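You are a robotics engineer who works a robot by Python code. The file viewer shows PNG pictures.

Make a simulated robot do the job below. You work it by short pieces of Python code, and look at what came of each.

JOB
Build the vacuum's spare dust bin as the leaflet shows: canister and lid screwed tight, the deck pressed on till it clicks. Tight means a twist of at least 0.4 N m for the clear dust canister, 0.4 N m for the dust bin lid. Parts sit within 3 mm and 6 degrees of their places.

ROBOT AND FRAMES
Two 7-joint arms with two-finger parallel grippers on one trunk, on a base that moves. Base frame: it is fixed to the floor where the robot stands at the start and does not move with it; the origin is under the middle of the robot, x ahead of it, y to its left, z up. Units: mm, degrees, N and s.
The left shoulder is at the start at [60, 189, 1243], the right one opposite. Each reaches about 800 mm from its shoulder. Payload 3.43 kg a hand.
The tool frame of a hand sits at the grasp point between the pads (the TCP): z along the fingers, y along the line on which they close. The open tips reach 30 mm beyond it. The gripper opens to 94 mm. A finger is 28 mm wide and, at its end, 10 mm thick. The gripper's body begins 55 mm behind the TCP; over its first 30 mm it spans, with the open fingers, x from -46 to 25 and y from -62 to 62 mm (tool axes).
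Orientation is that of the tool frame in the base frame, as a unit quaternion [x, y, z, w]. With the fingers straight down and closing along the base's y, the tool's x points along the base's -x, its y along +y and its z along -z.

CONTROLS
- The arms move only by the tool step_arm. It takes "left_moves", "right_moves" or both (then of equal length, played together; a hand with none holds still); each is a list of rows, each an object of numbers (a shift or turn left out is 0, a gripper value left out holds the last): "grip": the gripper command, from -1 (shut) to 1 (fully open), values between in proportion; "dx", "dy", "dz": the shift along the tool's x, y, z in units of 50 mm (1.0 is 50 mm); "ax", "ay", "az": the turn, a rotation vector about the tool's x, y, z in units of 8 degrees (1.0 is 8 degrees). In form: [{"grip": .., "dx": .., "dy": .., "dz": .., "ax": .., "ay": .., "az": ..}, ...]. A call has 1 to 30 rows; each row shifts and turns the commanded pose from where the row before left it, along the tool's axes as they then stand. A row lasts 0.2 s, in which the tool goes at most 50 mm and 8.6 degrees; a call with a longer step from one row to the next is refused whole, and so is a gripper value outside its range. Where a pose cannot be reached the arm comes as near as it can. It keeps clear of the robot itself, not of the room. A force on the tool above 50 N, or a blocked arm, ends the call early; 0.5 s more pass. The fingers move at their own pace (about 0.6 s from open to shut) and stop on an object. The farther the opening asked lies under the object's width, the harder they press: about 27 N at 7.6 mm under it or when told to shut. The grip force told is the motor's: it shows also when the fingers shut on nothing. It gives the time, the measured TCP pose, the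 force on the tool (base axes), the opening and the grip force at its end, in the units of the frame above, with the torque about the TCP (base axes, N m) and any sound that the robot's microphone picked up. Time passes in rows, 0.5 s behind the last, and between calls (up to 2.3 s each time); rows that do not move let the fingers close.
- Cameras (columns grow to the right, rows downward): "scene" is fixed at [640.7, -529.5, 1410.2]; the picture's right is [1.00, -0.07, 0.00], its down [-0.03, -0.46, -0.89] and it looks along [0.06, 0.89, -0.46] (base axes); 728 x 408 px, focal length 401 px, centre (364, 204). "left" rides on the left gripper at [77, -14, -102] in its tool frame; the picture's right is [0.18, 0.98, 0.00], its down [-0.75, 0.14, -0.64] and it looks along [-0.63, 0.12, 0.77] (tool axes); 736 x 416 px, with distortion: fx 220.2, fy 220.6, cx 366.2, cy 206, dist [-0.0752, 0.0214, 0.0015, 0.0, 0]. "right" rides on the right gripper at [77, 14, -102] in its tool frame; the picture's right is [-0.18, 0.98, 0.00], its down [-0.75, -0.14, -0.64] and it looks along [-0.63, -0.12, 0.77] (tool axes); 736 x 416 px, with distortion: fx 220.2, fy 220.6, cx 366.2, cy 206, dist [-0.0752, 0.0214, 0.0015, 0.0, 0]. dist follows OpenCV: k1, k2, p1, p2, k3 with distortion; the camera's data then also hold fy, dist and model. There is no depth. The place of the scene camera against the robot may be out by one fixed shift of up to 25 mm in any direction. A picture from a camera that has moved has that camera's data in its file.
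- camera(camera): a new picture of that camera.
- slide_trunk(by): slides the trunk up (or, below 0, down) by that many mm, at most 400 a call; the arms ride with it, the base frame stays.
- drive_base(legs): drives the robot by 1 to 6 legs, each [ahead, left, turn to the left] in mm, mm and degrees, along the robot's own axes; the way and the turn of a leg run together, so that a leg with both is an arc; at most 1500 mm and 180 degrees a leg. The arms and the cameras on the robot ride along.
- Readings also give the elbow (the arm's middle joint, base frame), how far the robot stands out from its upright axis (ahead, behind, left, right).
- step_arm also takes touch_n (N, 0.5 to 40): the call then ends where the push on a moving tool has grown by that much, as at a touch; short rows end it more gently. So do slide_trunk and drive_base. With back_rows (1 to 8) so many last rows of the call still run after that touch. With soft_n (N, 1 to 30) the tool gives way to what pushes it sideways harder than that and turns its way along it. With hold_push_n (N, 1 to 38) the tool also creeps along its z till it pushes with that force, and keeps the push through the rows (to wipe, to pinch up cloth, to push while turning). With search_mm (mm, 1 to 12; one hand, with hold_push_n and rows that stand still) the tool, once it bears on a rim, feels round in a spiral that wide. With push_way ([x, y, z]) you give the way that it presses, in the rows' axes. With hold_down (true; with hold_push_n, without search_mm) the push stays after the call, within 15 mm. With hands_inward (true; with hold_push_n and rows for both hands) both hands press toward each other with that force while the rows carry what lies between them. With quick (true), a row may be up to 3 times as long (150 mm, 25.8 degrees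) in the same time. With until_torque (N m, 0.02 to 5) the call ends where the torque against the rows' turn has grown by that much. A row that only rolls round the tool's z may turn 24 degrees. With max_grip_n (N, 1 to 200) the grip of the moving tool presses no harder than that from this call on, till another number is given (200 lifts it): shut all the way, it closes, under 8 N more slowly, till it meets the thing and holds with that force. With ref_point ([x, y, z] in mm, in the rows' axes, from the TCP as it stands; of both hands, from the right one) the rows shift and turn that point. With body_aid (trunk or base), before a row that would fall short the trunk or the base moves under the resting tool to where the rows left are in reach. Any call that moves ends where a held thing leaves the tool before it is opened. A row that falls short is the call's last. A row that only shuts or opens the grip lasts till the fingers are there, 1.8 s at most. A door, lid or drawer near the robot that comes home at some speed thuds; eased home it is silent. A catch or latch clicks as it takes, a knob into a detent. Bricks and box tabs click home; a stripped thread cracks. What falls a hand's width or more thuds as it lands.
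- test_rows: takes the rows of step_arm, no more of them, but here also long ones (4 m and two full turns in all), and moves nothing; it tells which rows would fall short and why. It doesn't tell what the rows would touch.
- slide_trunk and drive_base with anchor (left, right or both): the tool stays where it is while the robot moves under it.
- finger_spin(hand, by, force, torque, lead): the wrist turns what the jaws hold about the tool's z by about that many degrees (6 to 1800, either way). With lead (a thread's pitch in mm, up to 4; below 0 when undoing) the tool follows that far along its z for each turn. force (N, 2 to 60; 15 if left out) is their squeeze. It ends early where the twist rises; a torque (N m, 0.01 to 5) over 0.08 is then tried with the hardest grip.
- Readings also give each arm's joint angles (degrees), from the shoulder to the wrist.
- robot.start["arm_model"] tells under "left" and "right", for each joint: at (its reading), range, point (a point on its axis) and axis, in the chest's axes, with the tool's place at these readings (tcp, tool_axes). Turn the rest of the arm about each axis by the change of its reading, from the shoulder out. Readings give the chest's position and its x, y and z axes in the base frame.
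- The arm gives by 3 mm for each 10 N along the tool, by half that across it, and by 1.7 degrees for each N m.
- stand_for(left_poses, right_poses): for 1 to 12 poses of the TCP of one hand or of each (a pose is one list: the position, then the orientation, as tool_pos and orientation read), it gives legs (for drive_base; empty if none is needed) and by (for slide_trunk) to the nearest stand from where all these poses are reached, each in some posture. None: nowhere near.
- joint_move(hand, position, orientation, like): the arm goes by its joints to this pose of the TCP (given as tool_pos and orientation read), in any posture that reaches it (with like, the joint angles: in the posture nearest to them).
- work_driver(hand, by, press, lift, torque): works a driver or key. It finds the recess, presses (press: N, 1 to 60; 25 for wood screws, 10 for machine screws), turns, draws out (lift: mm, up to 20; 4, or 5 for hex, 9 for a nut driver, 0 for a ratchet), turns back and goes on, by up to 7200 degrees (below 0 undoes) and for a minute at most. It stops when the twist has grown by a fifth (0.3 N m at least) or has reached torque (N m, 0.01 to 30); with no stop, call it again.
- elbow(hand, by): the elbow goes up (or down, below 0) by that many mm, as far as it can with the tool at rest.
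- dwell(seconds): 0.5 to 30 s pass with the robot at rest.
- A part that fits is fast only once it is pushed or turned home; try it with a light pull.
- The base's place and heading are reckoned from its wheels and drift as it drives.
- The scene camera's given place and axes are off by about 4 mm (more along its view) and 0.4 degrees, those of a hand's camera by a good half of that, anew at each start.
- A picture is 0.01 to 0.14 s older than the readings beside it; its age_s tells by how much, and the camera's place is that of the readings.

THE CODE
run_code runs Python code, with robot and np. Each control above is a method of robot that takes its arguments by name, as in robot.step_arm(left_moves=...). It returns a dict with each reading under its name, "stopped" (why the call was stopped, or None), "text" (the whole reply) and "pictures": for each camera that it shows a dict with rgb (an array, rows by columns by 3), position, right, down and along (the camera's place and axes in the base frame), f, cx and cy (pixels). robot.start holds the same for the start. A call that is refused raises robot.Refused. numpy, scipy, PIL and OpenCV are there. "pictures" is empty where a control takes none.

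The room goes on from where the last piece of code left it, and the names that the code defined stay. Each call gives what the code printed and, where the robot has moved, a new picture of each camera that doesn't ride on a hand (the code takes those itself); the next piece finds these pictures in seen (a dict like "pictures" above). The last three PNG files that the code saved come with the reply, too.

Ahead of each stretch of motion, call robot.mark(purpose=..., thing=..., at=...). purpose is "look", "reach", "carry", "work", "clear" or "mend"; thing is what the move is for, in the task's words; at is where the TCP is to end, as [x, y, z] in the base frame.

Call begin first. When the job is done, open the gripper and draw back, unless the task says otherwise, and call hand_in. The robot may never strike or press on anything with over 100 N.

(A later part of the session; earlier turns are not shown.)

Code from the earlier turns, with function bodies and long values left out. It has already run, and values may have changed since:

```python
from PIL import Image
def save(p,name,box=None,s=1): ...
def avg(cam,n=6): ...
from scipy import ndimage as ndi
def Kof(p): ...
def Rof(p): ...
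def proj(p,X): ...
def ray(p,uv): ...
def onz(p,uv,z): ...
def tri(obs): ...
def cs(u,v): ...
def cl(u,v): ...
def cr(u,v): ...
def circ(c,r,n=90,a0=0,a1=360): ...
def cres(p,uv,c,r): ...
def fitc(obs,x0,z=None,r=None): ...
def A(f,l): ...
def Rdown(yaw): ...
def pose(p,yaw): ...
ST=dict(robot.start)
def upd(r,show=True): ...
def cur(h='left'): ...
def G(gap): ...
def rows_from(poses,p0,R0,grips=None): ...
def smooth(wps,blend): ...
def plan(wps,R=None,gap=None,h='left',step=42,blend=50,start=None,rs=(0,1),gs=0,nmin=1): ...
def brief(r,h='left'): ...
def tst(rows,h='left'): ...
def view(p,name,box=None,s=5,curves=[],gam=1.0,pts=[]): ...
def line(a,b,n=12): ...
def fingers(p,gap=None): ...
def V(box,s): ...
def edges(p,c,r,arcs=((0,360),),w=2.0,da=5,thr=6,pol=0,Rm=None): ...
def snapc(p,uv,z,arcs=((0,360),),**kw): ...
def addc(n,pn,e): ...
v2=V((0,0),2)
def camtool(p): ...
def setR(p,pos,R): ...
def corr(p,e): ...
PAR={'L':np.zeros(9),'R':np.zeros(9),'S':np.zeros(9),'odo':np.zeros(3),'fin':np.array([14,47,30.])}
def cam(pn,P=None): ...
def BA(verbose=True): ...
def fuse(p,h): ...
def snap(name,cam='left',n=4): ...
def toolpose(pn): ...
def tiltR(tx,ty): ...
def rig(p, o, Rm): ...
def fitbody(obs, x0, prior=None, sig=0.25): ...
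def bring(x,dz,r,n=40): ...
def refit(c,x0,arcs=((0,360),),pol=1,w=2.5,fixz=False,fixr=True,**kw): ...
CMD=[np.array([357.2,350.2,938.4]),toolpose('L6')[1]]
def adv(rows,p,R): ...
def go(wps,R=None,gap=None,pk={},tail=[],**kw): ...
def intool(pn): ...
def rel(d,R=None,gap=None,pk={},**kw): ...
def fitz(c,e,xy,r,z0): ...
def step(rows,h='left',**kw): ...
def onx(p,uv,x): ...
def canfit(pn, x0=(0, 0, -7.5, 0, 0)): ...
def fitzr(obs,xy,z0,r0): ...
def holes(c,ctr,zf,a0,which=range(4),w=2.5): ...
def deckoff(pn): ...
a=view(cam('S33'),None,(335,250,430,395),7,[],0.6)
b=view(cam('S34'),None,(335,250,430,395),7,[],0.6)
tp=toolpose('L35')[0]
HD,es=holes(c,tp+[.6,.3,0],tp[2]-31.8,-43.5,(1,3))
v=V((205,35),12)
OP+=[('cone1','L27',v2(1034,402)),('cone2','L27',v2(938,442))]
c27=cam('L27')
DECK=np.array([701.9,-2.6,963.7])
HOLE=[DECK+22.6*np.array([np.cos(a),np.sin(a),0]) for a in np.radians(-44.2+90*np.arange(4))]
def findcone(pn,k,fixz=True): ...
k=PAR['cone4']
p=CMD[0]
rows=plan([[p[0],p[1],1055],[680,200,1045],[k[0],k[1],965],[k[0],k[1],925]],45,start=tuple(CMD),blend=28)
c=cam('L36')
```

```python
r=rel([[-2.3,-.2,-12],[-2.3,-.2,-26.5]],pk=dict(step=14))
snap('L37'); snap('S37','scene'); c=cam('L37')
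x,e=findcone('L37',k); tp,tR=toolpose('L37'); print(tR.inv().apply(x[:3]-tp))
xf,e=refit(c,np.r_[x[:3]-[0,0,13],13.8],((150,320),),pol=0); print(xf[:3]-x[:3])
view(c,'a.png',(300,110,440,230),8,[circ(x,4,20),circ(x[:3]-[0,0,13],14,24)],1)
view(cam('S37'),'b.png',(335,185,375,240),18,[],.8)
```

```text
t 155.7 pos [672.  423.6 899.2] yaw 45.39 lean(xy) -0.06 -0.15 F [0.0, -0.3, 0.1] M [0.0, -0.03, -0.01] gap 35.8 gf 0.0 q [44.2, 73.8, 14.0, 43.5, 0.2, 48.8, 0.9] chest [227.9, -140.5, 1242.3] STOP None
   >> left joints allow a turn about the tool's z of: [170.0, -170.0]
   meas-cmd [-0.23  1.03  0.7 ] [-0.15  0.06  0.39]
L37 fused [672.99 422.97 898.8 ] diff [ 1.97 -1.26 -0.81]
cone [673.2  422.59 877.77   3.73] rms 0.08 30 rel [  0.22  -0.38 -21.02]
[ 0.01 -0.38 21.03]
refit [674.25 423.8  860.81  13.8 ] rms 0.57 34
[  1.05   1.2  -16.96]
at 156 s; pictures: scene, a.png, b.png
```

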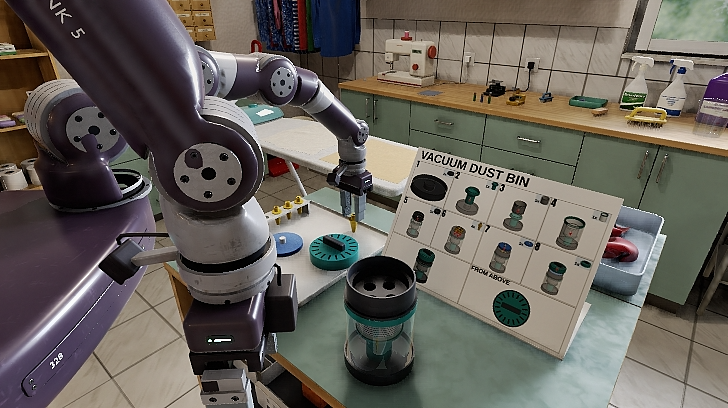

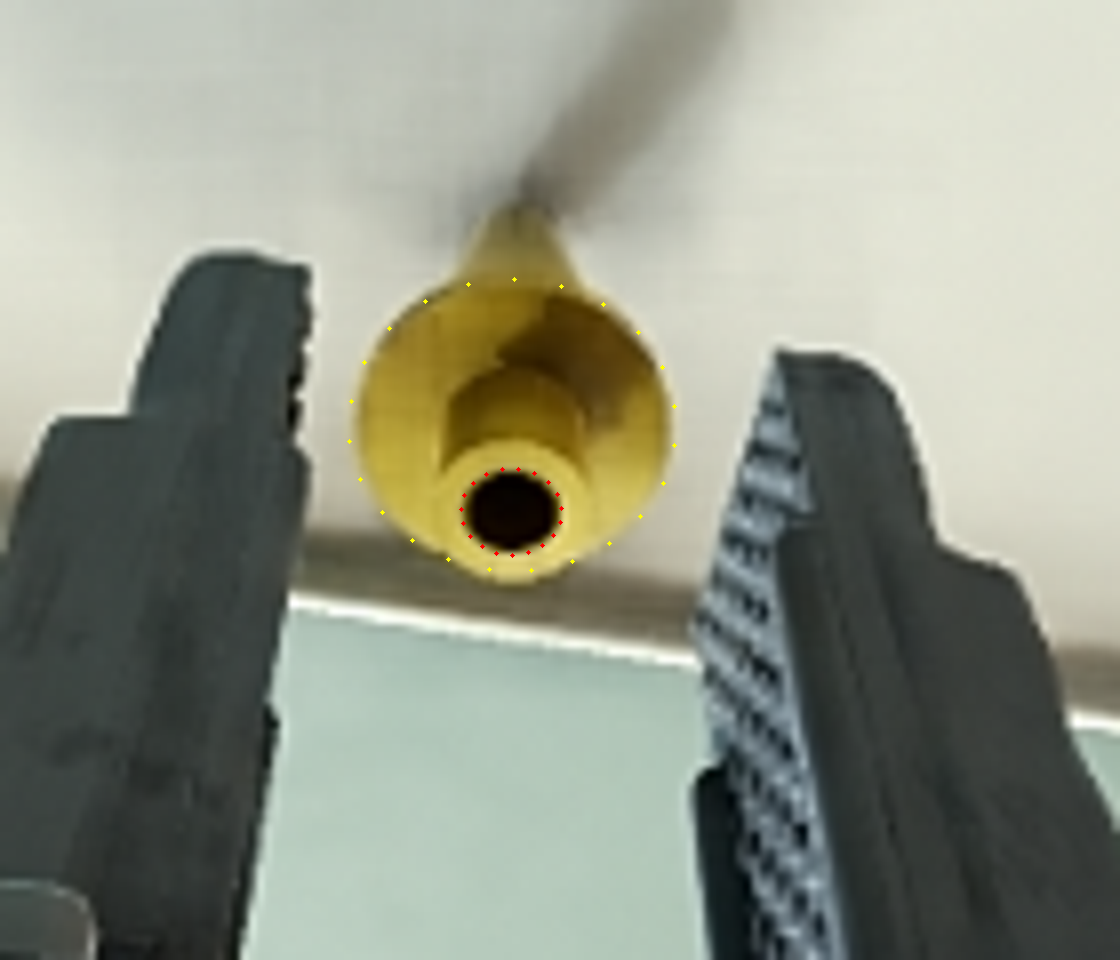

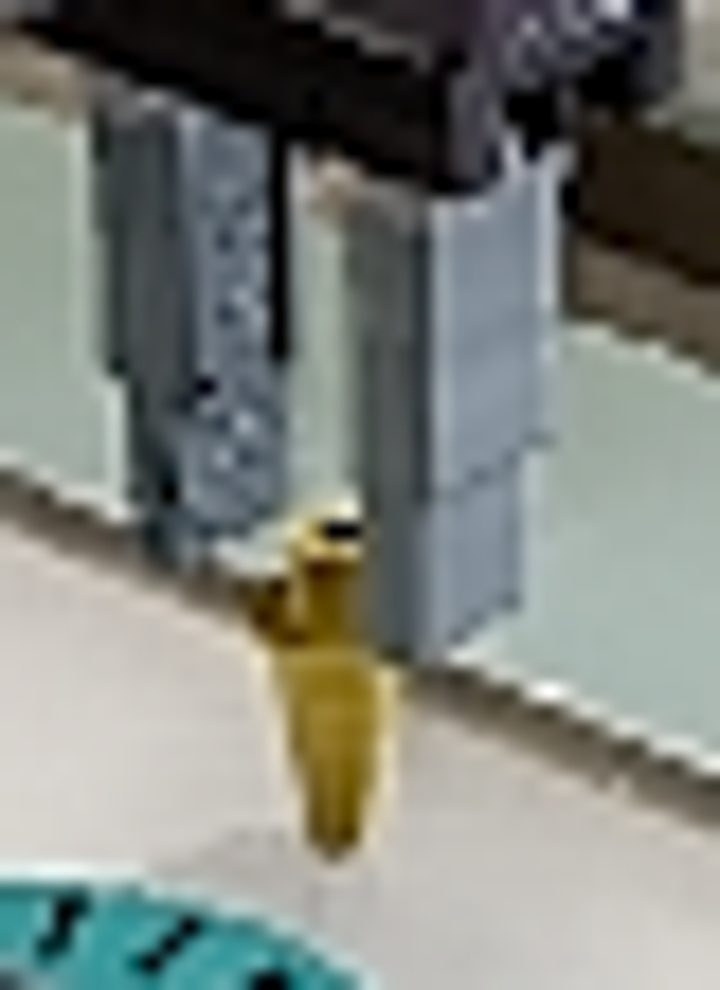

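```python
def carrycone(i,tag):
    r=step([dict(grip=-1)]); assert 9<ST['left_finger_gap']<15
    p=CMD[0]; h=HOLE[i]-[1.2,-.3,0]
    robot.mark(purpose='carry',thing='yellow cone',at=[HOLE[i][0],HOLE[i][1],1001])
    rows=plan([[p[0],p[1],p[2]+75],[.35*p[0]+.65*h[0],.35*p[1]+.65*h[1],1097],[h[0],h[1],1097],[h[0],h[1],1053]],45,start=tuple(CMD),blend=25)
    t=robot.test_rows(left_moves=rows)['text']; print(len(rows),t); assert 'every row' in t
    step(rows)
    snap('L'+tag); snap('S'+tag,'scene'); c=cam('L'+tag); tp,tR=toolpose('L'+tag)
    view(c,'a.png',(280,80,460,240),7,[circ(q,10.4,20) for q in HOLE]+[circ(tp+tR.apply([0,0,77]),3,10)],.7)
    view(cam('S'+tag),'b.png',(335,215,430,325),10,[],.6)
carrycone(0,'38')
```

```text
t 156.2 pos [673.6 422.5 899.8] yaw 45.28 lean(xy) -0.04 0.11 F [-0.7, 0.0, 1.4] M [0.01, 0.01, -0.03] gap 11.4 gf 26.8 q [44.1, 73.4, 14.3, 43.9, -0.3, 48.2, 1.3] chest [227.5, -141.0, 1242.3] STOP None
   >> left_mean force: [-0.17, -0.14, 0.5]
   >> right_mean force: [0.27, -0.07, 0.02]
   >> left joints allow a turn about the tool's z of: [170.0, -170.0]
   meas-cmd [ 1.37 -0.07  1.3 ] [0.11 0.04 0.28]
16 every row is in reach
t 160.6 pos [ 719.   -15.8 1055.5] yaw 45.28 lean(xy) -0.04 0.11 F [0.4, -0.7, 0.1] M [-0.01, 0.02, 0.0] gap 11.4 gf 27.0 q [-8.4, 29.4, 27.3, 81.5, -0.4, 41.9, 53.9] chest [227.1, -142.8, 1241.7] STOP None
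   >> left joints allow a turn about the tool's z of: [220.0, -110.0]
   meas-cmd [2.1  2.26 2.5 ] [0.11 0.04 0.28]
L38 fused [ 719.3   -16.41 1054.17] diff [ 0.61 -1.22 -2.66]
at 161 s; pictures: scene, a.png, b.png
```

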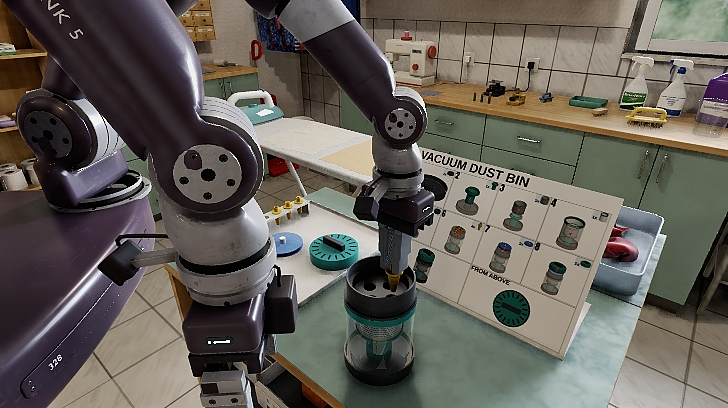

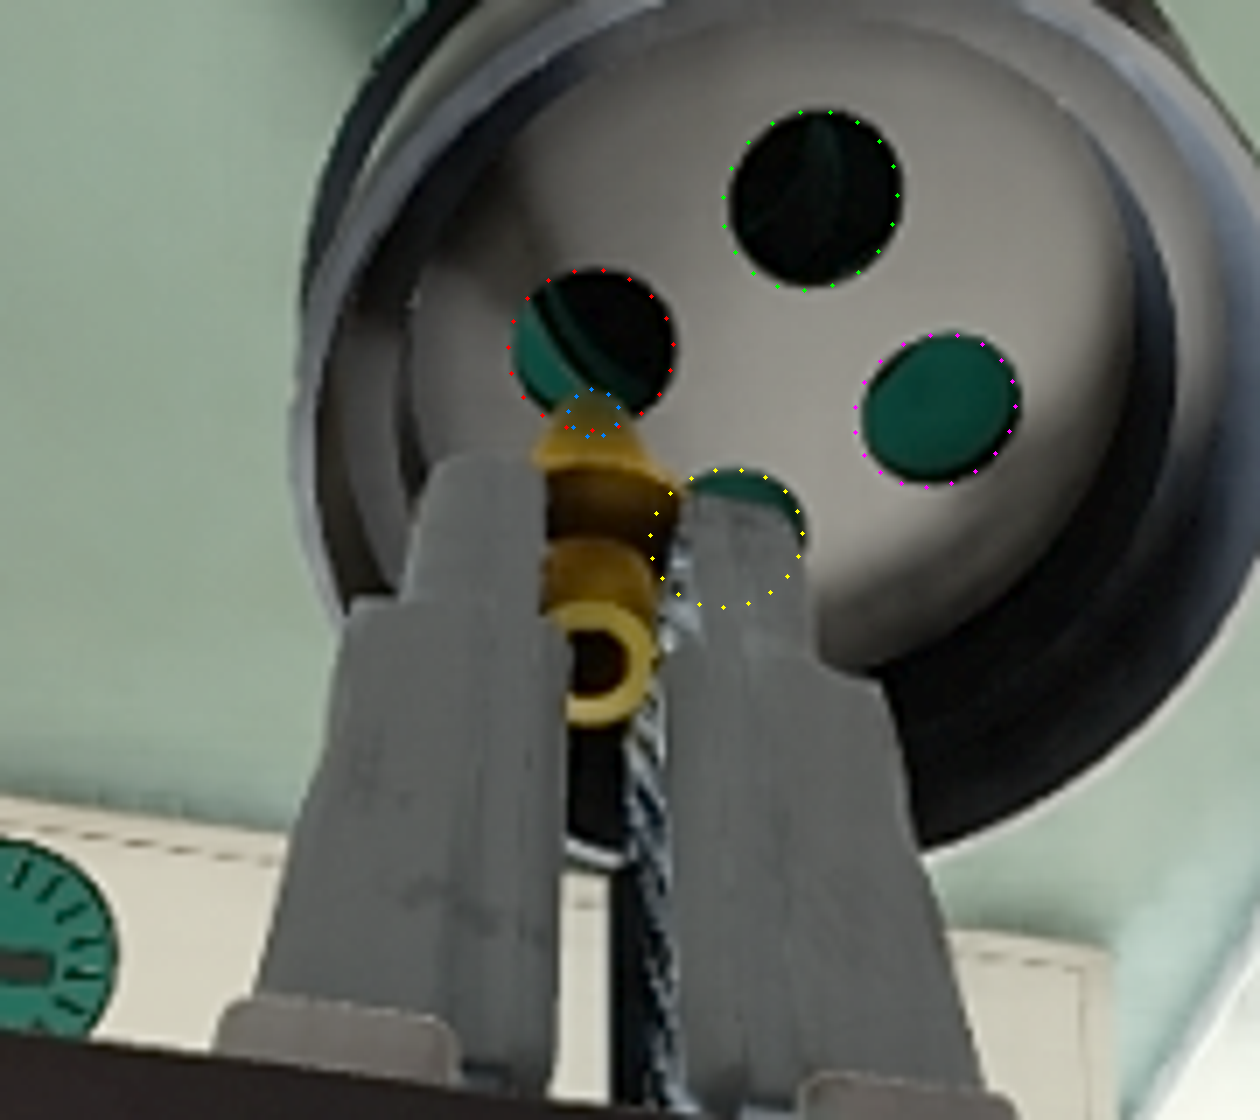

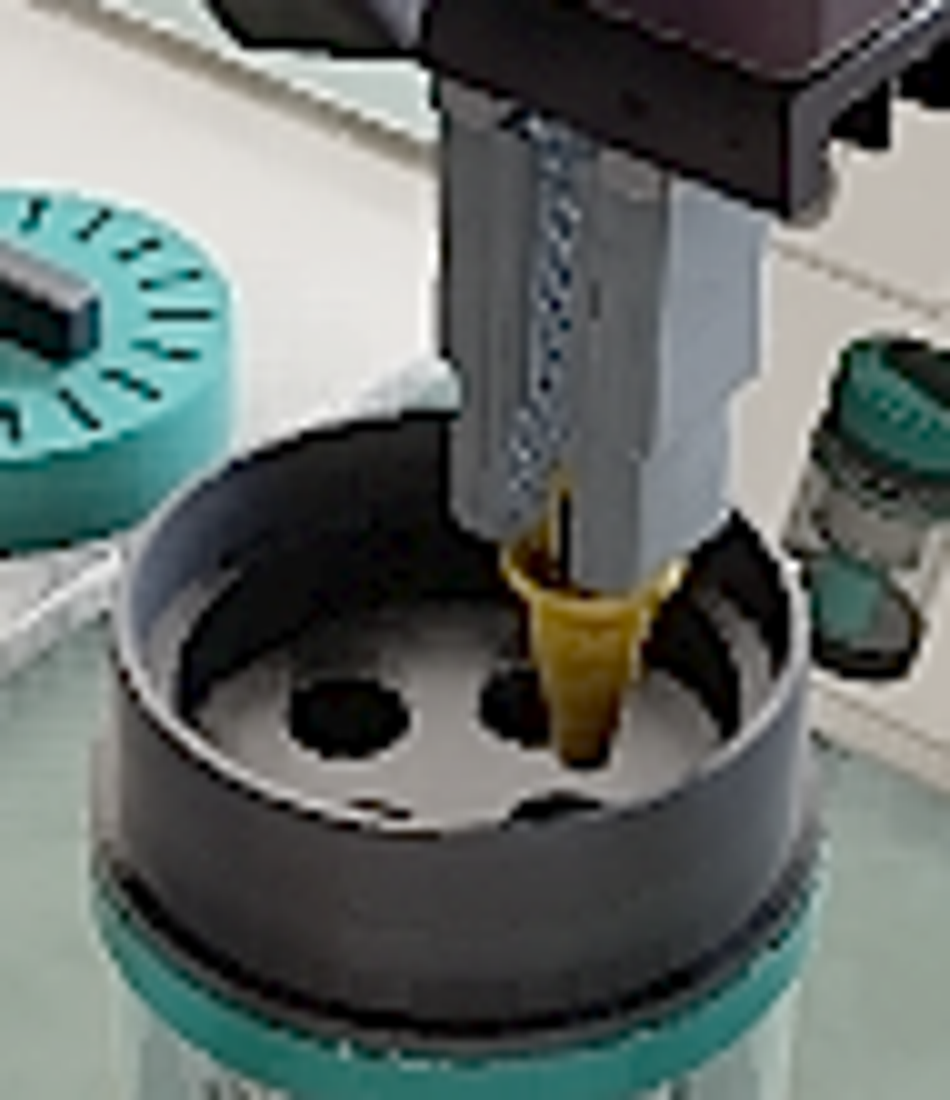

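```python
def deckfit(pn,which):
    c=cam(pn); H,es=holes(c,DECK,DECK[2],-44.2,which)
    d=np.mean([h[:3]-HOLE[i] for h,i in zip(H,which)],0); print('deck shift',d); return d
d=deckfit('L38',(2,3)); tp=toolpose('L38')[0]; n=HOLE[0]+d-tp; print(n); assert np.linalg.norm(n[:2])<5
r=rel([[n[0],-.7,-10],[n[0],-.7,n[2]+33]],pk=dict(step=5,blend=3),touch_n=3)
snap('L39'); snap('S39','scene'); c=cam('L39'); d=deckfit('L39',(2,3)); print(HOLE[0]+d-toolpose('L39')[0])
view(c,'a.png',(280,80,480,260),6,[circ(q+d,10.4,20) for q in HOLE],.6)
```

```text
hole 2 [684.94  13.43 963.7   10.38] 0.09 36
hole 3 [685.37 -18.58 963.7   10.4 ] 0.10 36
deck shift [-0.77  0.24  0.  ]
[ -1.97  -1.7  -90.47]
t 163.8 pos [ 716.6  -18.3 1003.3] yaw 45.28 lean(xy) -0.04 0.11 F [0.8, -1.0, -0.1] M [-0.01, -0.02, -0.03] gap 11.4 gf 26.9 q [-8.7, 34.7, 30.0, 79.9, -0.4, 35.4, 54.2] chest [227.2, -142.9, 1241.6] STOP stopped in row 13 (left hand): the force on the tool changed by as much as was asked; the commanded pose now lies on the row's line, as far along as the tool got
   >> left joints allow a turn about the tool's z of: [220.0, -110.0]
   >> stopped in row 13 (left hand): the force on the tool changed by as much as was asked; the commanded pose now lies on the row's line, as far along as the tool got
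   CMD est [ 714.93  -18.76 1000.82]
L39 fused [ 716.96  -18.78 1002.65] diff [ 0.72 -0.96 -1.3 ]
hole 2 [685.14  13.27 963.7   10.41] 0.10 36
hole 3 [685.71 -18.91 963.7   10.41] 0.13 36
deck shift [-0.49  0.    0.  ]
[  0.65   0.43 -38.95]
at 164 s; pictures: scene, a.png
```

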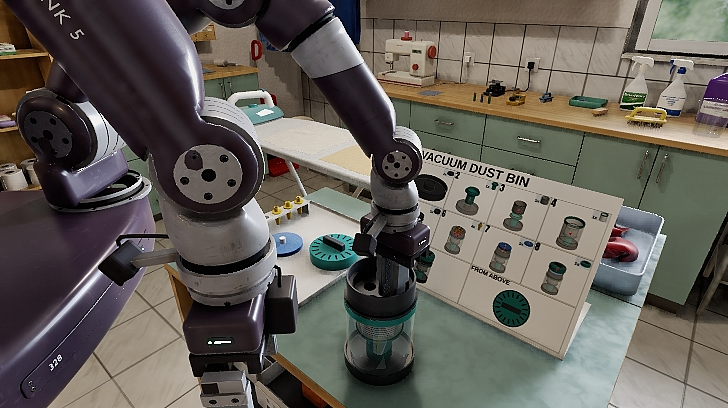

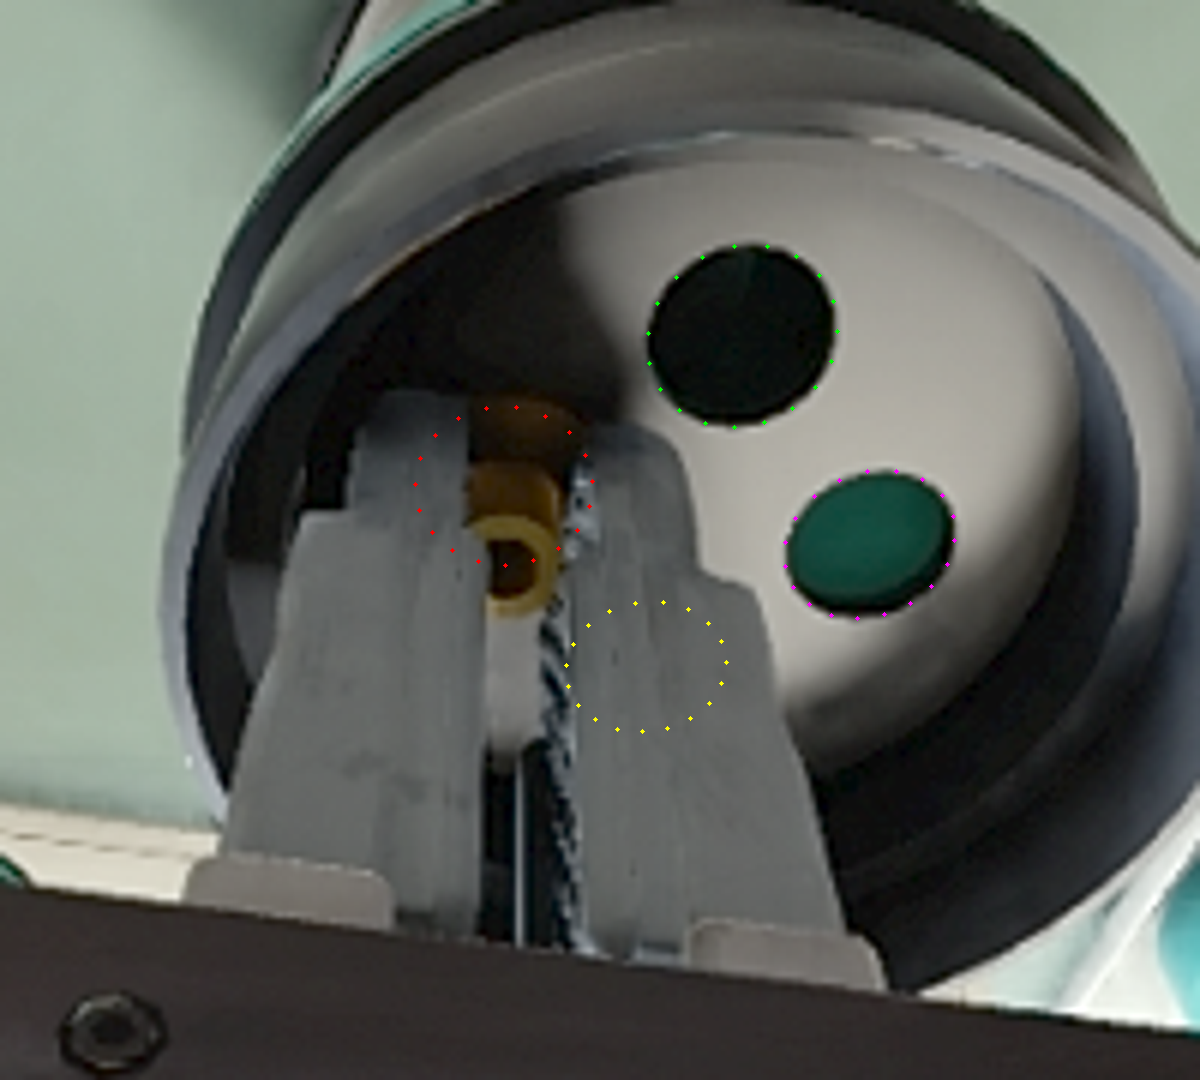

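```python
def nextcone(j,tag):
    robot.mark(purpose='clear',thing='yellow cone',at=[CMD[0][0],CMD[0][1],1050])
    r=step([dict(grip=G(17))]); assert 15<ST['left_finger_gap']<19.5
    k=PAR['cone%d'%j].copy(); k[2]=882.3; p=CMD[0]
    robot.mark(purpose='reach',thing='yellow cone in the rack',at=[k[0],k[1],902])
    q=k-[1,.5,0]
    rows=plan([[p[0],p[1],1060],[.5*p[0]+.5*q[0],.5*p[1]+.5*q[1],1045],[q[0],q[1],968],[q[0],q[1],928]],45,36,start=tuple(CMD),blend=25,gs=.25)
    t=robot.test_rows(left_moves=rows)['text']; print(len(rows),t); assert 'every row' in t
    step(rows)
    snap('L'+tag); snap('S'+tag,'scene'); c=cam('L'+tag)
    view(c,'a.png',(260,60,480,250),5,[circ(k,4,20),circ(k-[0,0,13],14,24)],1)
    view(cam('S'+tag),'b.png',(335,245,430,335),10,[],.6)
    return findcone('L'+tag,k)[0]
x=nextcone(1,'40')
```

```text
t 164.3 pos [ 716.5  -18.2 1003.3] yaw 45.28 lean(xy) -0.04 0.11 F [-0.7, -0.2, -0.2] M [-0.03, -0.01, 0.0] gap 17.4 gf 0.1 q [-8.7, 34.7, 30.0, 79.9, -0.4, 35.4, 54.2] chest [227.2, -142.8, 1241.7] STOP None
   >> left_mean force: [-0.17, -0.13, -0.07]
   >> right_mean force: [0.3, 0.09, 0.01]
   >> left joints allow a turn about the tool's z of: [220.0, -110.0]
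   meas-cmd [1.57 0.56 2.48] [0.11 0.04 0.28]
18 every row is in reach
t 168.9 pos [462.1 470.6 929.6] yaw 45.39 lean(xy) 0.32 0.13 F [0.3, 0.5, 0.2] M [0.02, -0.01, 0.01] gap 36.7 gf 0.1 q [67.5, 49.0, 29.2, 69.0, 0.2, 32.5, -22.5] chest [226.6, -141.7, 1242.8] STOP None
   >> left joints allow a turn about the tool's z of: [150.0, -190.0]
   meas-cmd [-0.76 -1.36  1.6 ] [ 0.13 -0.32  0.39]
L40 fused [462.5  470.23 929.53] diff [ 0.8  -0.75 -0.13]
cone [463.71 471.23 882.3    3.69] rms 0.07 30 rel [  1.21   1.01 -47.23]
at 169 s; pictures: scene, a.png, b.png
```

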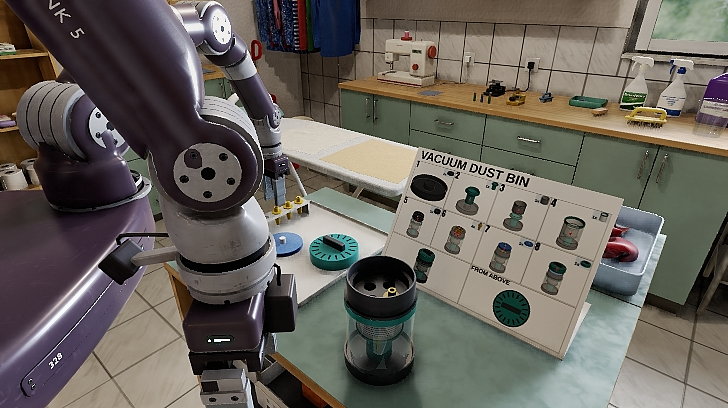

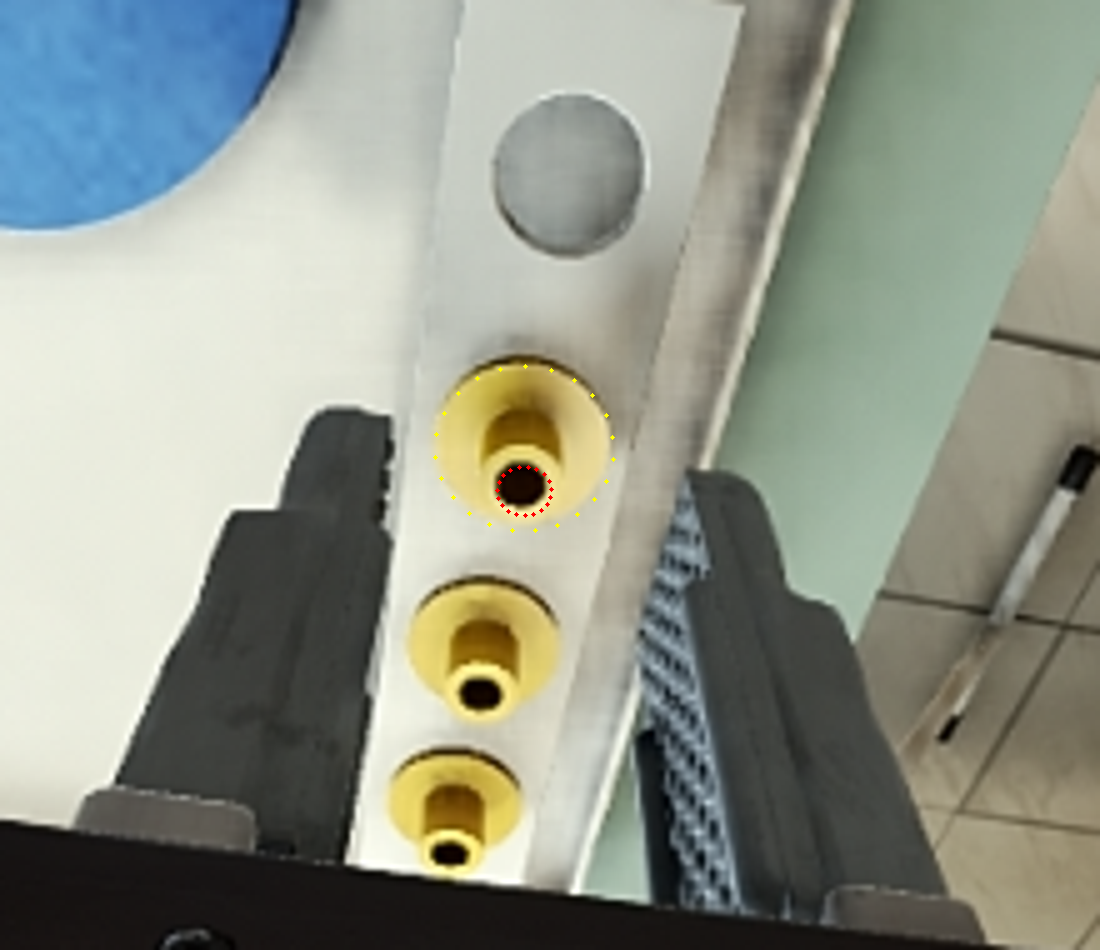

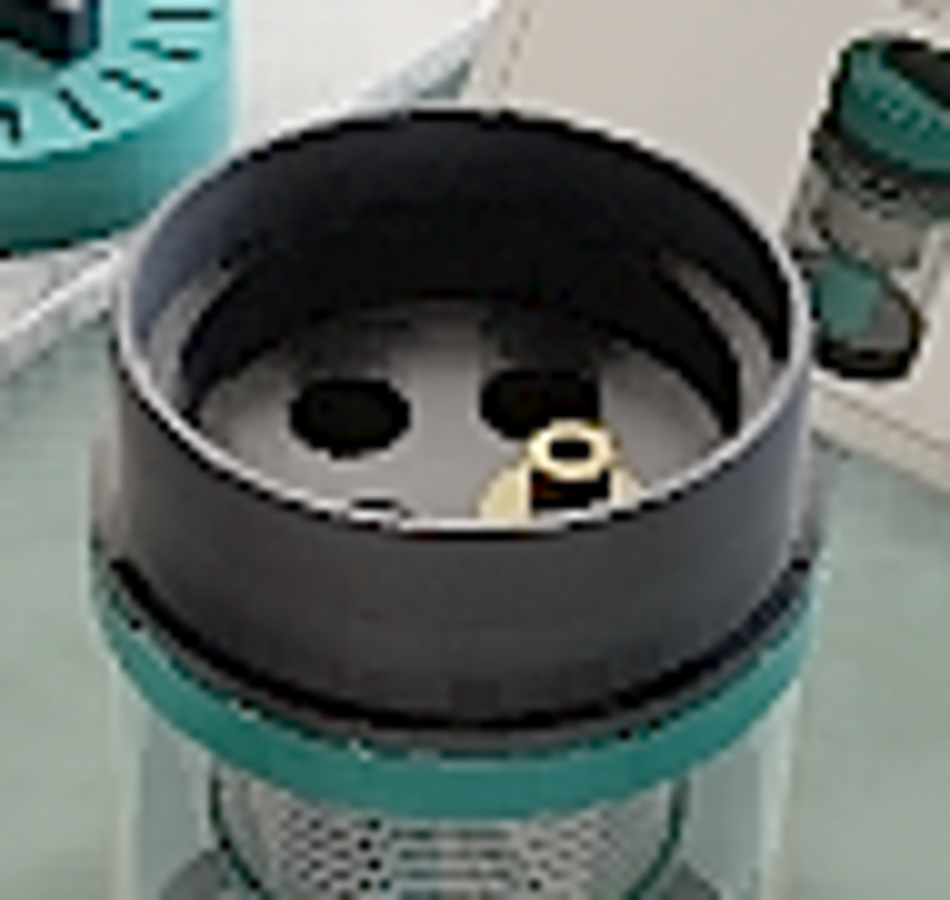

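```python
def downcone(x,pn,tag,xoff=0):
    tp,tR=toolpose(pn); n=x[:3]-tp-tR.apply([xoff,0,0]); assert np.linalg.norm(n[:2])<7
    r=rel([[n[0],n[1],-12],[n[0],n[1],n[2]+20]],pk=dict(step=14))
    snap('L'+tag); y,e=findcone('L'+tag,x[:3]); tp,tR=toolpose('L'+tag); t=tR.inv().apply(y[:3]-tp); print('in tool',t)
    assert abs(t[1])<2 and abs(t[0]-xoff)<3 and 17.5<t[2]<23 and ST['left_contact_force'][2]<3
    return t
t=downcone(x,'L40','41')
carrycone(2,'42')
d=deckfit('L42',(3,)); tp=toolpose('L42')[0]; n=HOLE[2]+d-tp; print(n)
```

```text
t 169.8 pos [461.9 472.3 904.2] yaw 45.39 lean(xy) 0.21 0.09 F [0.2, -0.5, 0.1] M [-0.01, -0.01, 0.03] gap 36.7 gf 0.0 q [67.6, 53.2, 29.2, 66.3, 0.3, 31.0, -22.6] chest [226.7, -141.5, 1242.8] STOP None
   >> left joints allow a turn about the tool's z of: [150.0, -190.0]
   meas-cmd [-2.17 -0.67  3.43] [ 0.09 -0.21  0.39]
L41 fused [462.45 471.79 904.08] diff [ 1.09 -1.01 -0.24]
cone [463.36 472.37 882.3    3.79] rms 0.11 30 rel [  0.92   0.57 -21.78]
in tool [-1.   -0.23 21.78]
t 170.3 pos [461.5 472.2 903.9] yaw 45.28 lean(xy) 0.04 -0.11 F [-0.4, 0.0, 0.1] M [0.0, -0.01, 0.02] gap 11.1 gf 27.3 q [67.6, 53.3, 29.2, 66.3, 0.2, 31.1, -22.6] chest [226.6, -141.6, 1242.8] STOP None
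   >> left_mean force: [-0.1, -0.15, 0.06]
   >> right_mean force: [0.0, 0.01, -0.15]
   >> left joints allow a turn about the tool's z of: [150.0, -190.0]
   meas-cmd [-2.57 -0.77  3.13] [-0.11 -0.04  0.28]
18 every row is in reach
t 174.4 pos [ 686.    11.1 1058.4] yaw 45.28 lean(xy) 0.15 -0.06 F [-0.7, -0.2, 0.4] M [0.01, 0.04, -0.01] gap 11.1 gf 27.1 q [-5.1, 22.2, 30.5, 89.9, -0.1, 37.2, 50.4] chest [227.3, -142.8, 1241.3] STOP None
   >> left joints allow a turn about the tool's z of: [220.0, -120.0]
   meas-cmd [ 1.5  -2.36  5.4 ] [-0.06 -0.15  0.28]
L42 fused [ 685.56   10.7  1058.22] diff [-0.88 -0.81 -0.37]
hole 3 [685.31 -18.92 963.7   10.46] 0.13 36
deck shift [-0.83 -0.12  0.  ]
[ -0.69   2.34 -94.52]
at 174 s; pictures: scene, a.png, b.png
```

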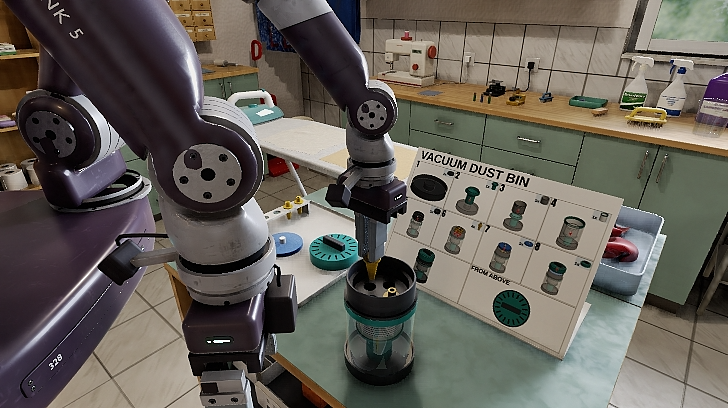

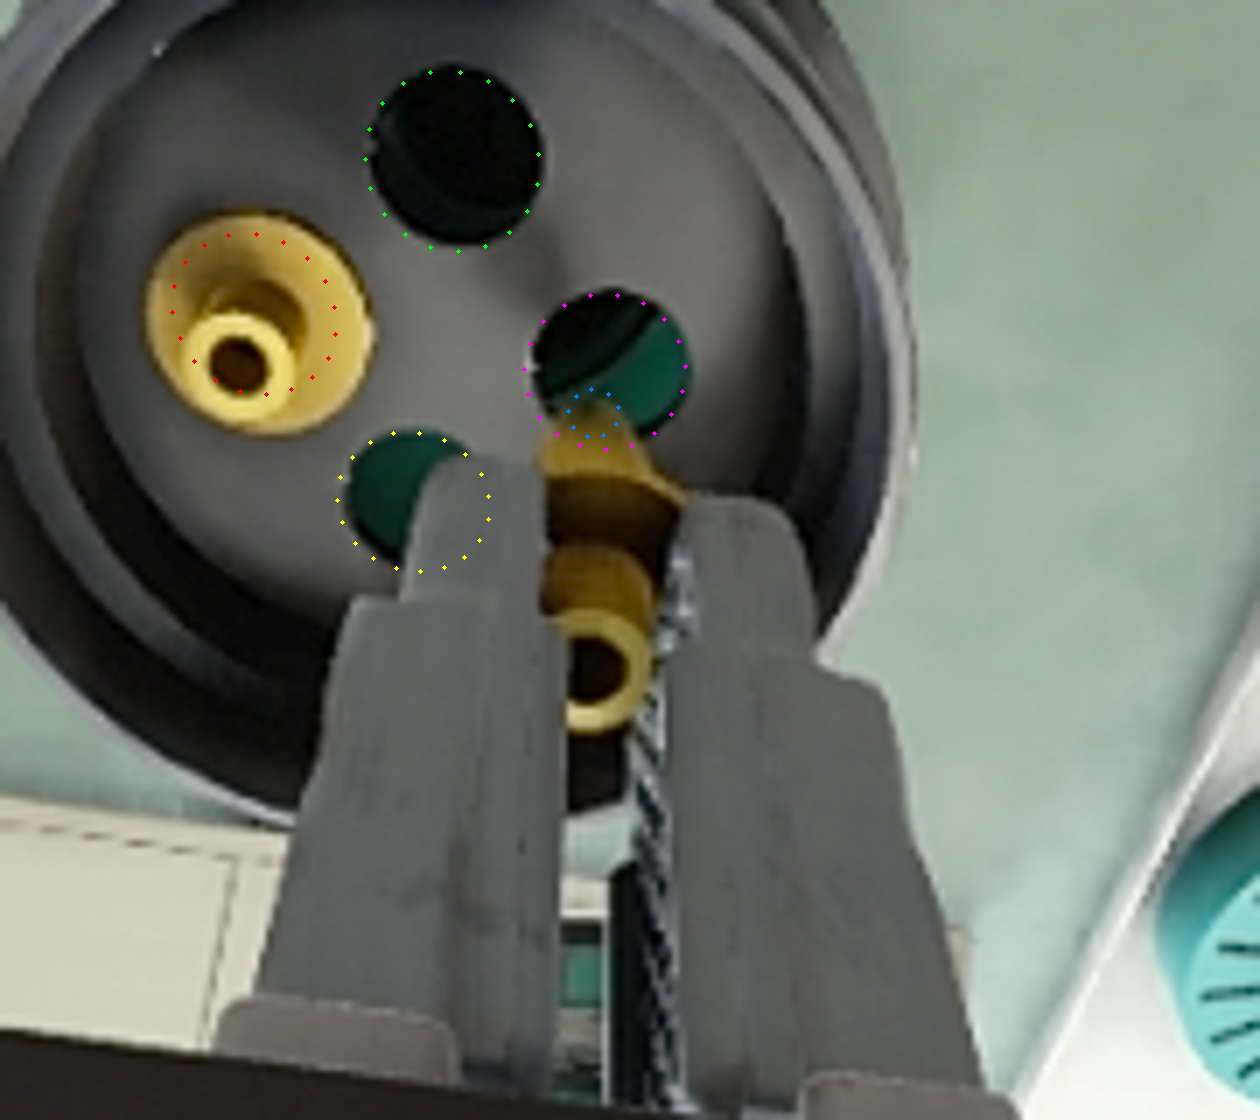

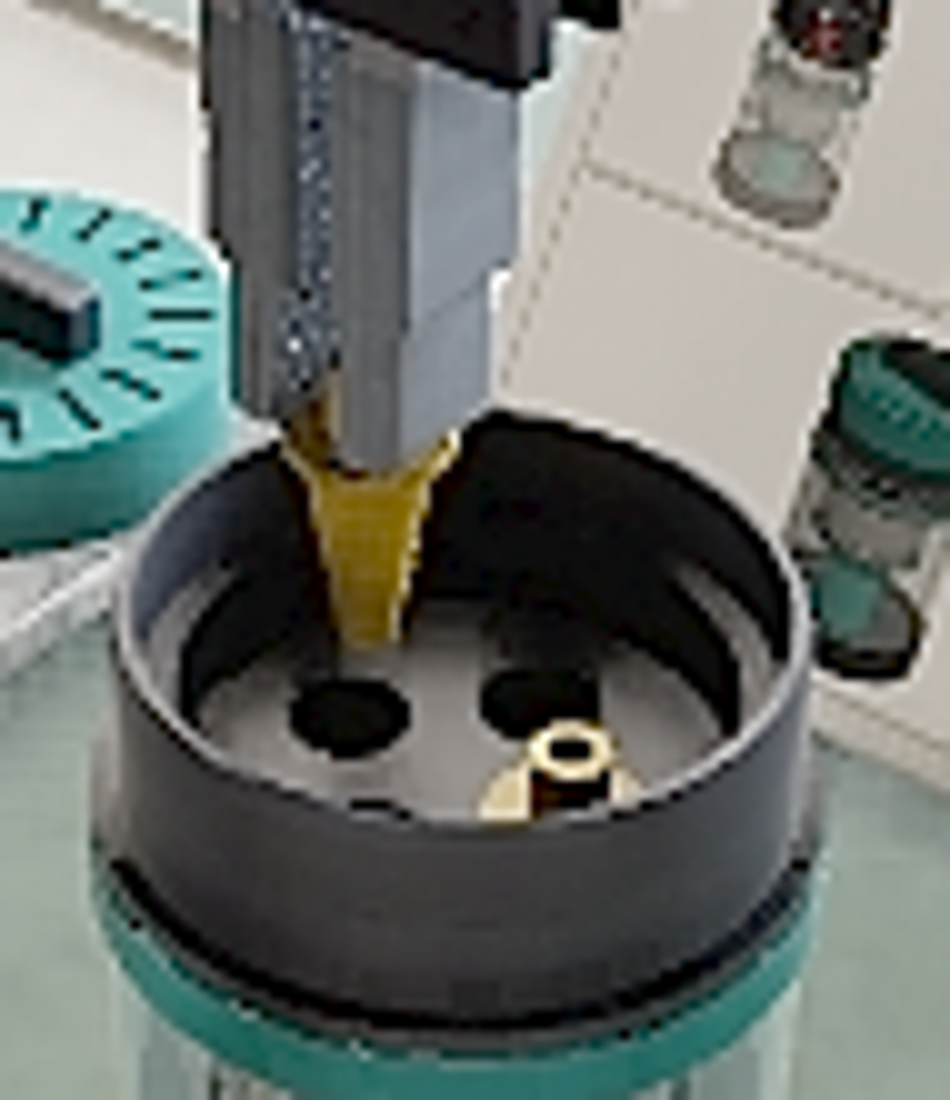

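```python
r=rel([[-1.3,.9,-10],[-1.3,.9,n[2]+34]],pk=dict(step=5,blend=3),touch_n=3)
snap('L43'); c=cam('L43'); d=deckfit('L43',(3,)); m=HOLE[2]+d-toolpose('L43')[0]; print(m)
view(c,'c.png',(260,80,460,260),5,[circ(q+d,10.4,20) for q in HOLE],.6)
assert r['stopped'] and -41.5<m[2]<-36
CMD[0][2]+=3
x=nextcone(2,'44')
```

```text
t 177.7 pos [ 683.2   13.3 1003.4] yaw 45.28 lean(xy) 0.15 -0.06 F [0.8, 0.2, 0.7] M [0.01, 0.0, 0.04] gap 11.1 gf 27.2 q [-4.9, 28.1, 33.9, 88.1, -0.1, 29.7, 50.1] chest [227.6, -142.9, 1241.2] STOP stopped in row 14 (left hand): the force on the tool changed by as much as was asked; the commanded pose now lies on the row's line, as far along as the tool got
   >> left joints allow a turn about the tool's z of: [220.0, -120.0]
   >> stopped in row 14 (left hand): the force on the tool changed by as much as was asked; the commanded pose now lies on the row's line, as far along as the tool got
   CMD est [683.2   14.36 998.08]
L43 fused [ 683.46   12.53 1003.3 ] diff [ 0.52 -1.54 -0.19]
hole 3 [685.92 -18.69 963.7   10.43] 0.40 33
deck shift [-0.22  0.12  0.  ]
[  2.01   0.74 -39.6 ]
t 179.0 pos [ 682.7   13.5 1002.5] yaw 45.28 lean(xy) 0.00 0.00 F [-0.1, -0.6, 0.4] M [0.01, -0.03, -0.05] gap 16.8 gf 0.1 q [-4.8, 28.2, 34.0, 88.1, 0.0, 29.7, 50.1] chest [227.5, -142.7, 1241.3] STOP None
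   >> left_mean force: [0.34, -0.1, 0.06]
   >> right_mean force: [0.07, 0.18, -0.05]
   >> left joints allow a turn about the tool's z of: [220.0, -120.0]
   meas-cmd [-0.5  -0.86  1.42] [-0.    0.    0.28]
17 every row is in reach
t 183.4 pos [488.5 498.7 929. ] yaw 45.18 lean(xy) 0.00 0.00 F [0.1, -0.9, 0.5] M [0.01, 0.0, 0.02] gap 35.6 gf 0.1 q [65.9, 56.6, 23.7, 60.1, 0.0, 39.5, -20.7] chest [228.1, -140.3, 1242.3] STOP None
   >> left joints allow a turn about the tool's z of: [150.0, -190.0]
   meas-cmd [-2.72 -1.71  1.  ] [-0.    0.    0.18]
L44 fused [488.39 498.2  929.25] diff [-0.21 -1.    0.49]
cone [490.74 500.67 882.3    3.72] rms 0.07 30 rel [  2.35   2.47 -46.95]
at 183 s; pictures: scene, c.png, a.png, b.png
```

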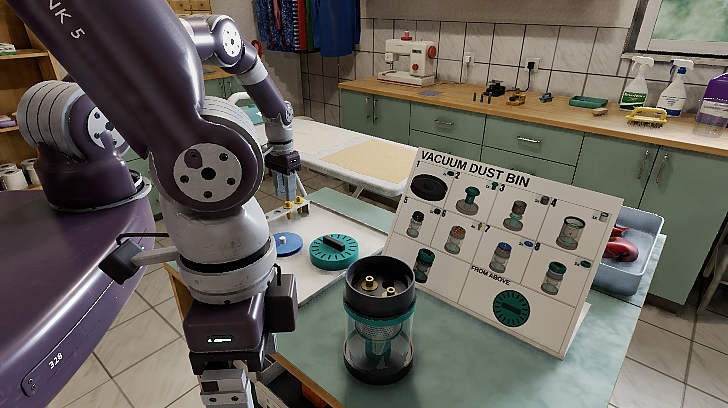

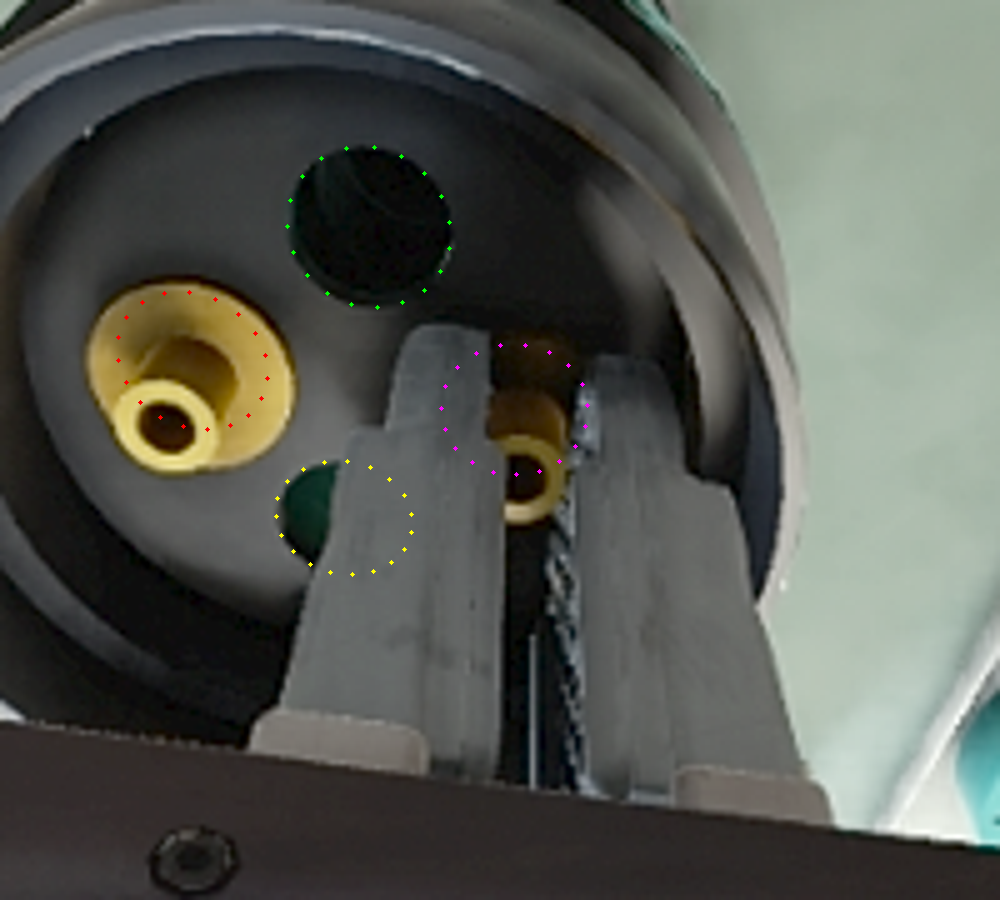

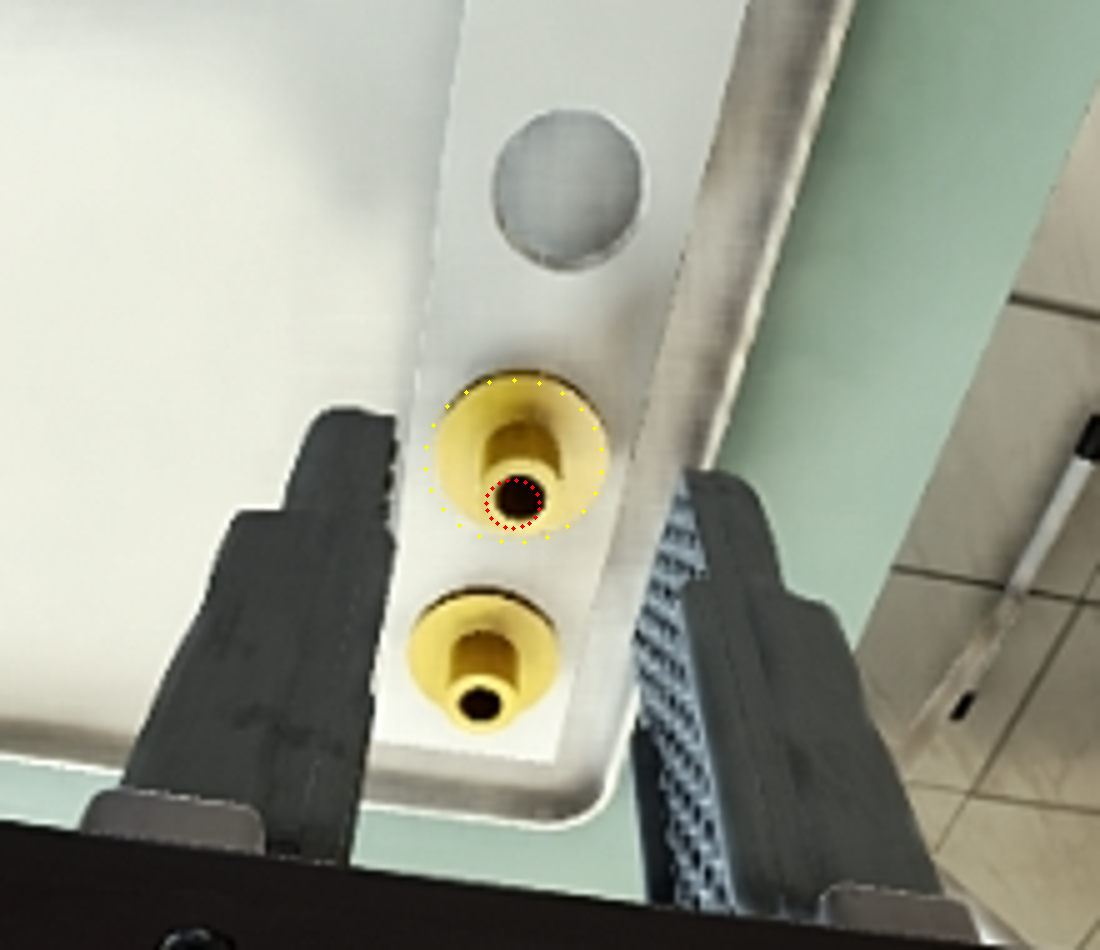

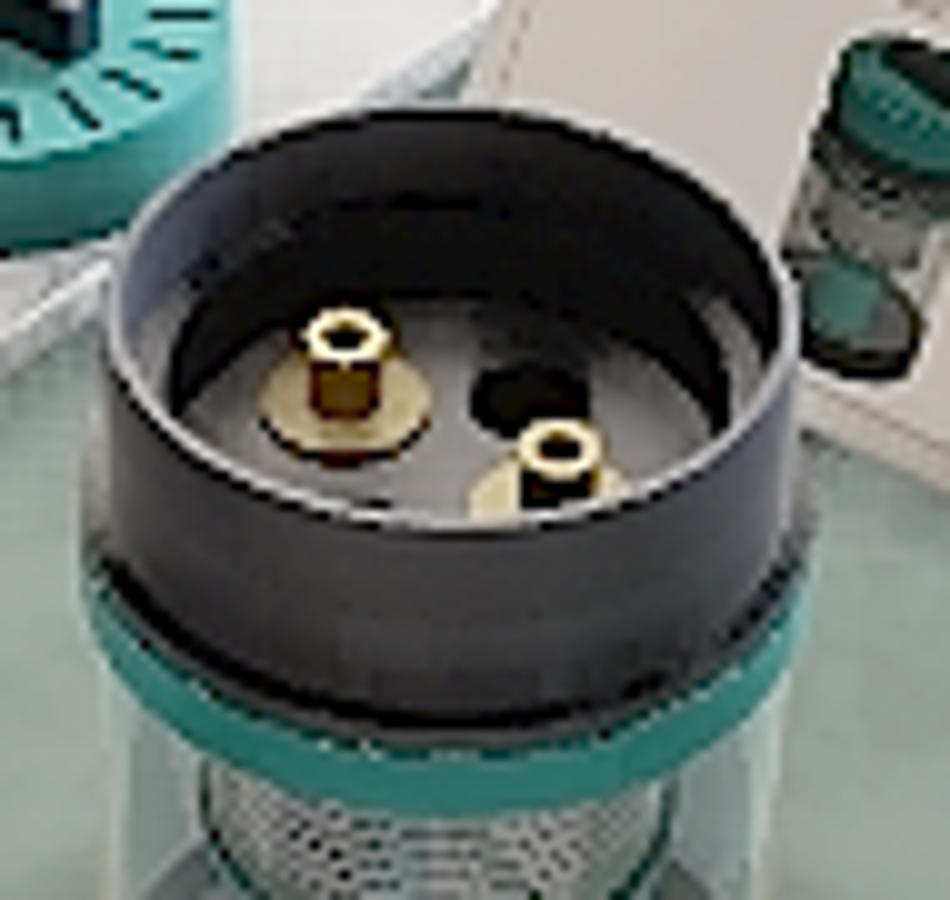

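```python
sh=np.array([-2.,.8,0]); DECK=DECK+sh; HOLE=[h+sh for h in HOLE]
t=downcone(x,'L44','45',xoff=1.5)
carrycone(1,'46')
d=deckfit('L46',(3,)); tp,tR=toolpose('L46'); n=HOLE[1]+d-tp-tR.apply([t[0],0,0]); print(n)
for i in (0,2): print(findcone('L46',HOLE[i]+[0,0,15.8])[0][:3]-HOLE[i])
```

```text
t 184.3 pos [494.1 503.1 904.3] yaw 45.18 lean(xy) -0.06 -0.15 F [0.1, 0.2, 0.2] M [-0.02, 0.03, 0.05] gap 35.6 gf 0.1 q [65.6, 61.9, 22.7, 56.2, 0.0, 39.3, -20.4] chest [228.2, -140.1, 1242.3] STOP None
   >> left joints allow a turn about the tool's z of: [150.0, -190.0]
   meas-cmd [-0.52 -0.84  3.25] [-0.15  0.06  0.18]
L45 fused [493.47 502.97 904.1 ] diff [-1.27 -0.26 -0.39]
cone [491.31 501.91 882.3    3.82] rms 0.12 30 rel [ -2.15  -1.06 -21.8 ]
in tool [ 2.24  0.79 21.81]
t 184.8 pos [493.1 503.2 903.5] yaw 45.18 lean(xy) -0.11 -0.04 F [0.0, 0.5, 1.5] M [0.02, -0.02, -0.01] gap 11.7 gf 26.7 q [65.5, 62.0, 22.5, 56.0, 0.0, 39.5, -20.3] chest [228.1, -140.3, 1242.3] STOP None
   >> left_mean force: [-0.21, 0.4, 0.58]
   >> right_mean force: [0.11, -0.23, -0.16]
   >> left joints allow a turn about the tool's z of: [150.0, -190.0]
   meas-cmd [-1.52 -0.74  2.45] [-0.04  0.11  0.18]
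18 every row is in reach
t 189.3 pos [ 715.4   13.7 1054.2] yaw 45.18 lean(xy) -0.17 -0.19 F [0.8, 0.2, -0.3] M [-0.02, -0.01, 0.03] gap 11.7 gf 27.3 q [-4.3, 28.2, 28.2, 82.9, 0.2, 40.7, 49.3] chest [227.6, -141.3, 1241.5] STOP None
   >> left joints allow a turn about the tool's z of: [220.0, -120.0]
   meas-cmd [ 0.94 -1.    1.2 ] [-0.19  0.17  0.18]
L46 fused [ 715.79   13.64 1053.25] diff [ 0.78 -0.11 -1.9 ]
hole 3 [683.65 -17.4  963.7   10.39] 0.18 36
deck shift [-0.49  0.6   0.  ]
[  0.95   2.95 -89.56]
cone [716.02 -16.46 979.5    3.86] rms 0.10 30 rel [  0.23 -30.1  -73.75]
[-0.08  1.1  15.8 ]
cone [684.33  14.25 979.5    3.76] rms 0.12 30 rel [-31.47   0.61 -73.75]
[ 0.63  0.3  15.8 ]
at 189 s; pictures: scene, a.png, b.png
```

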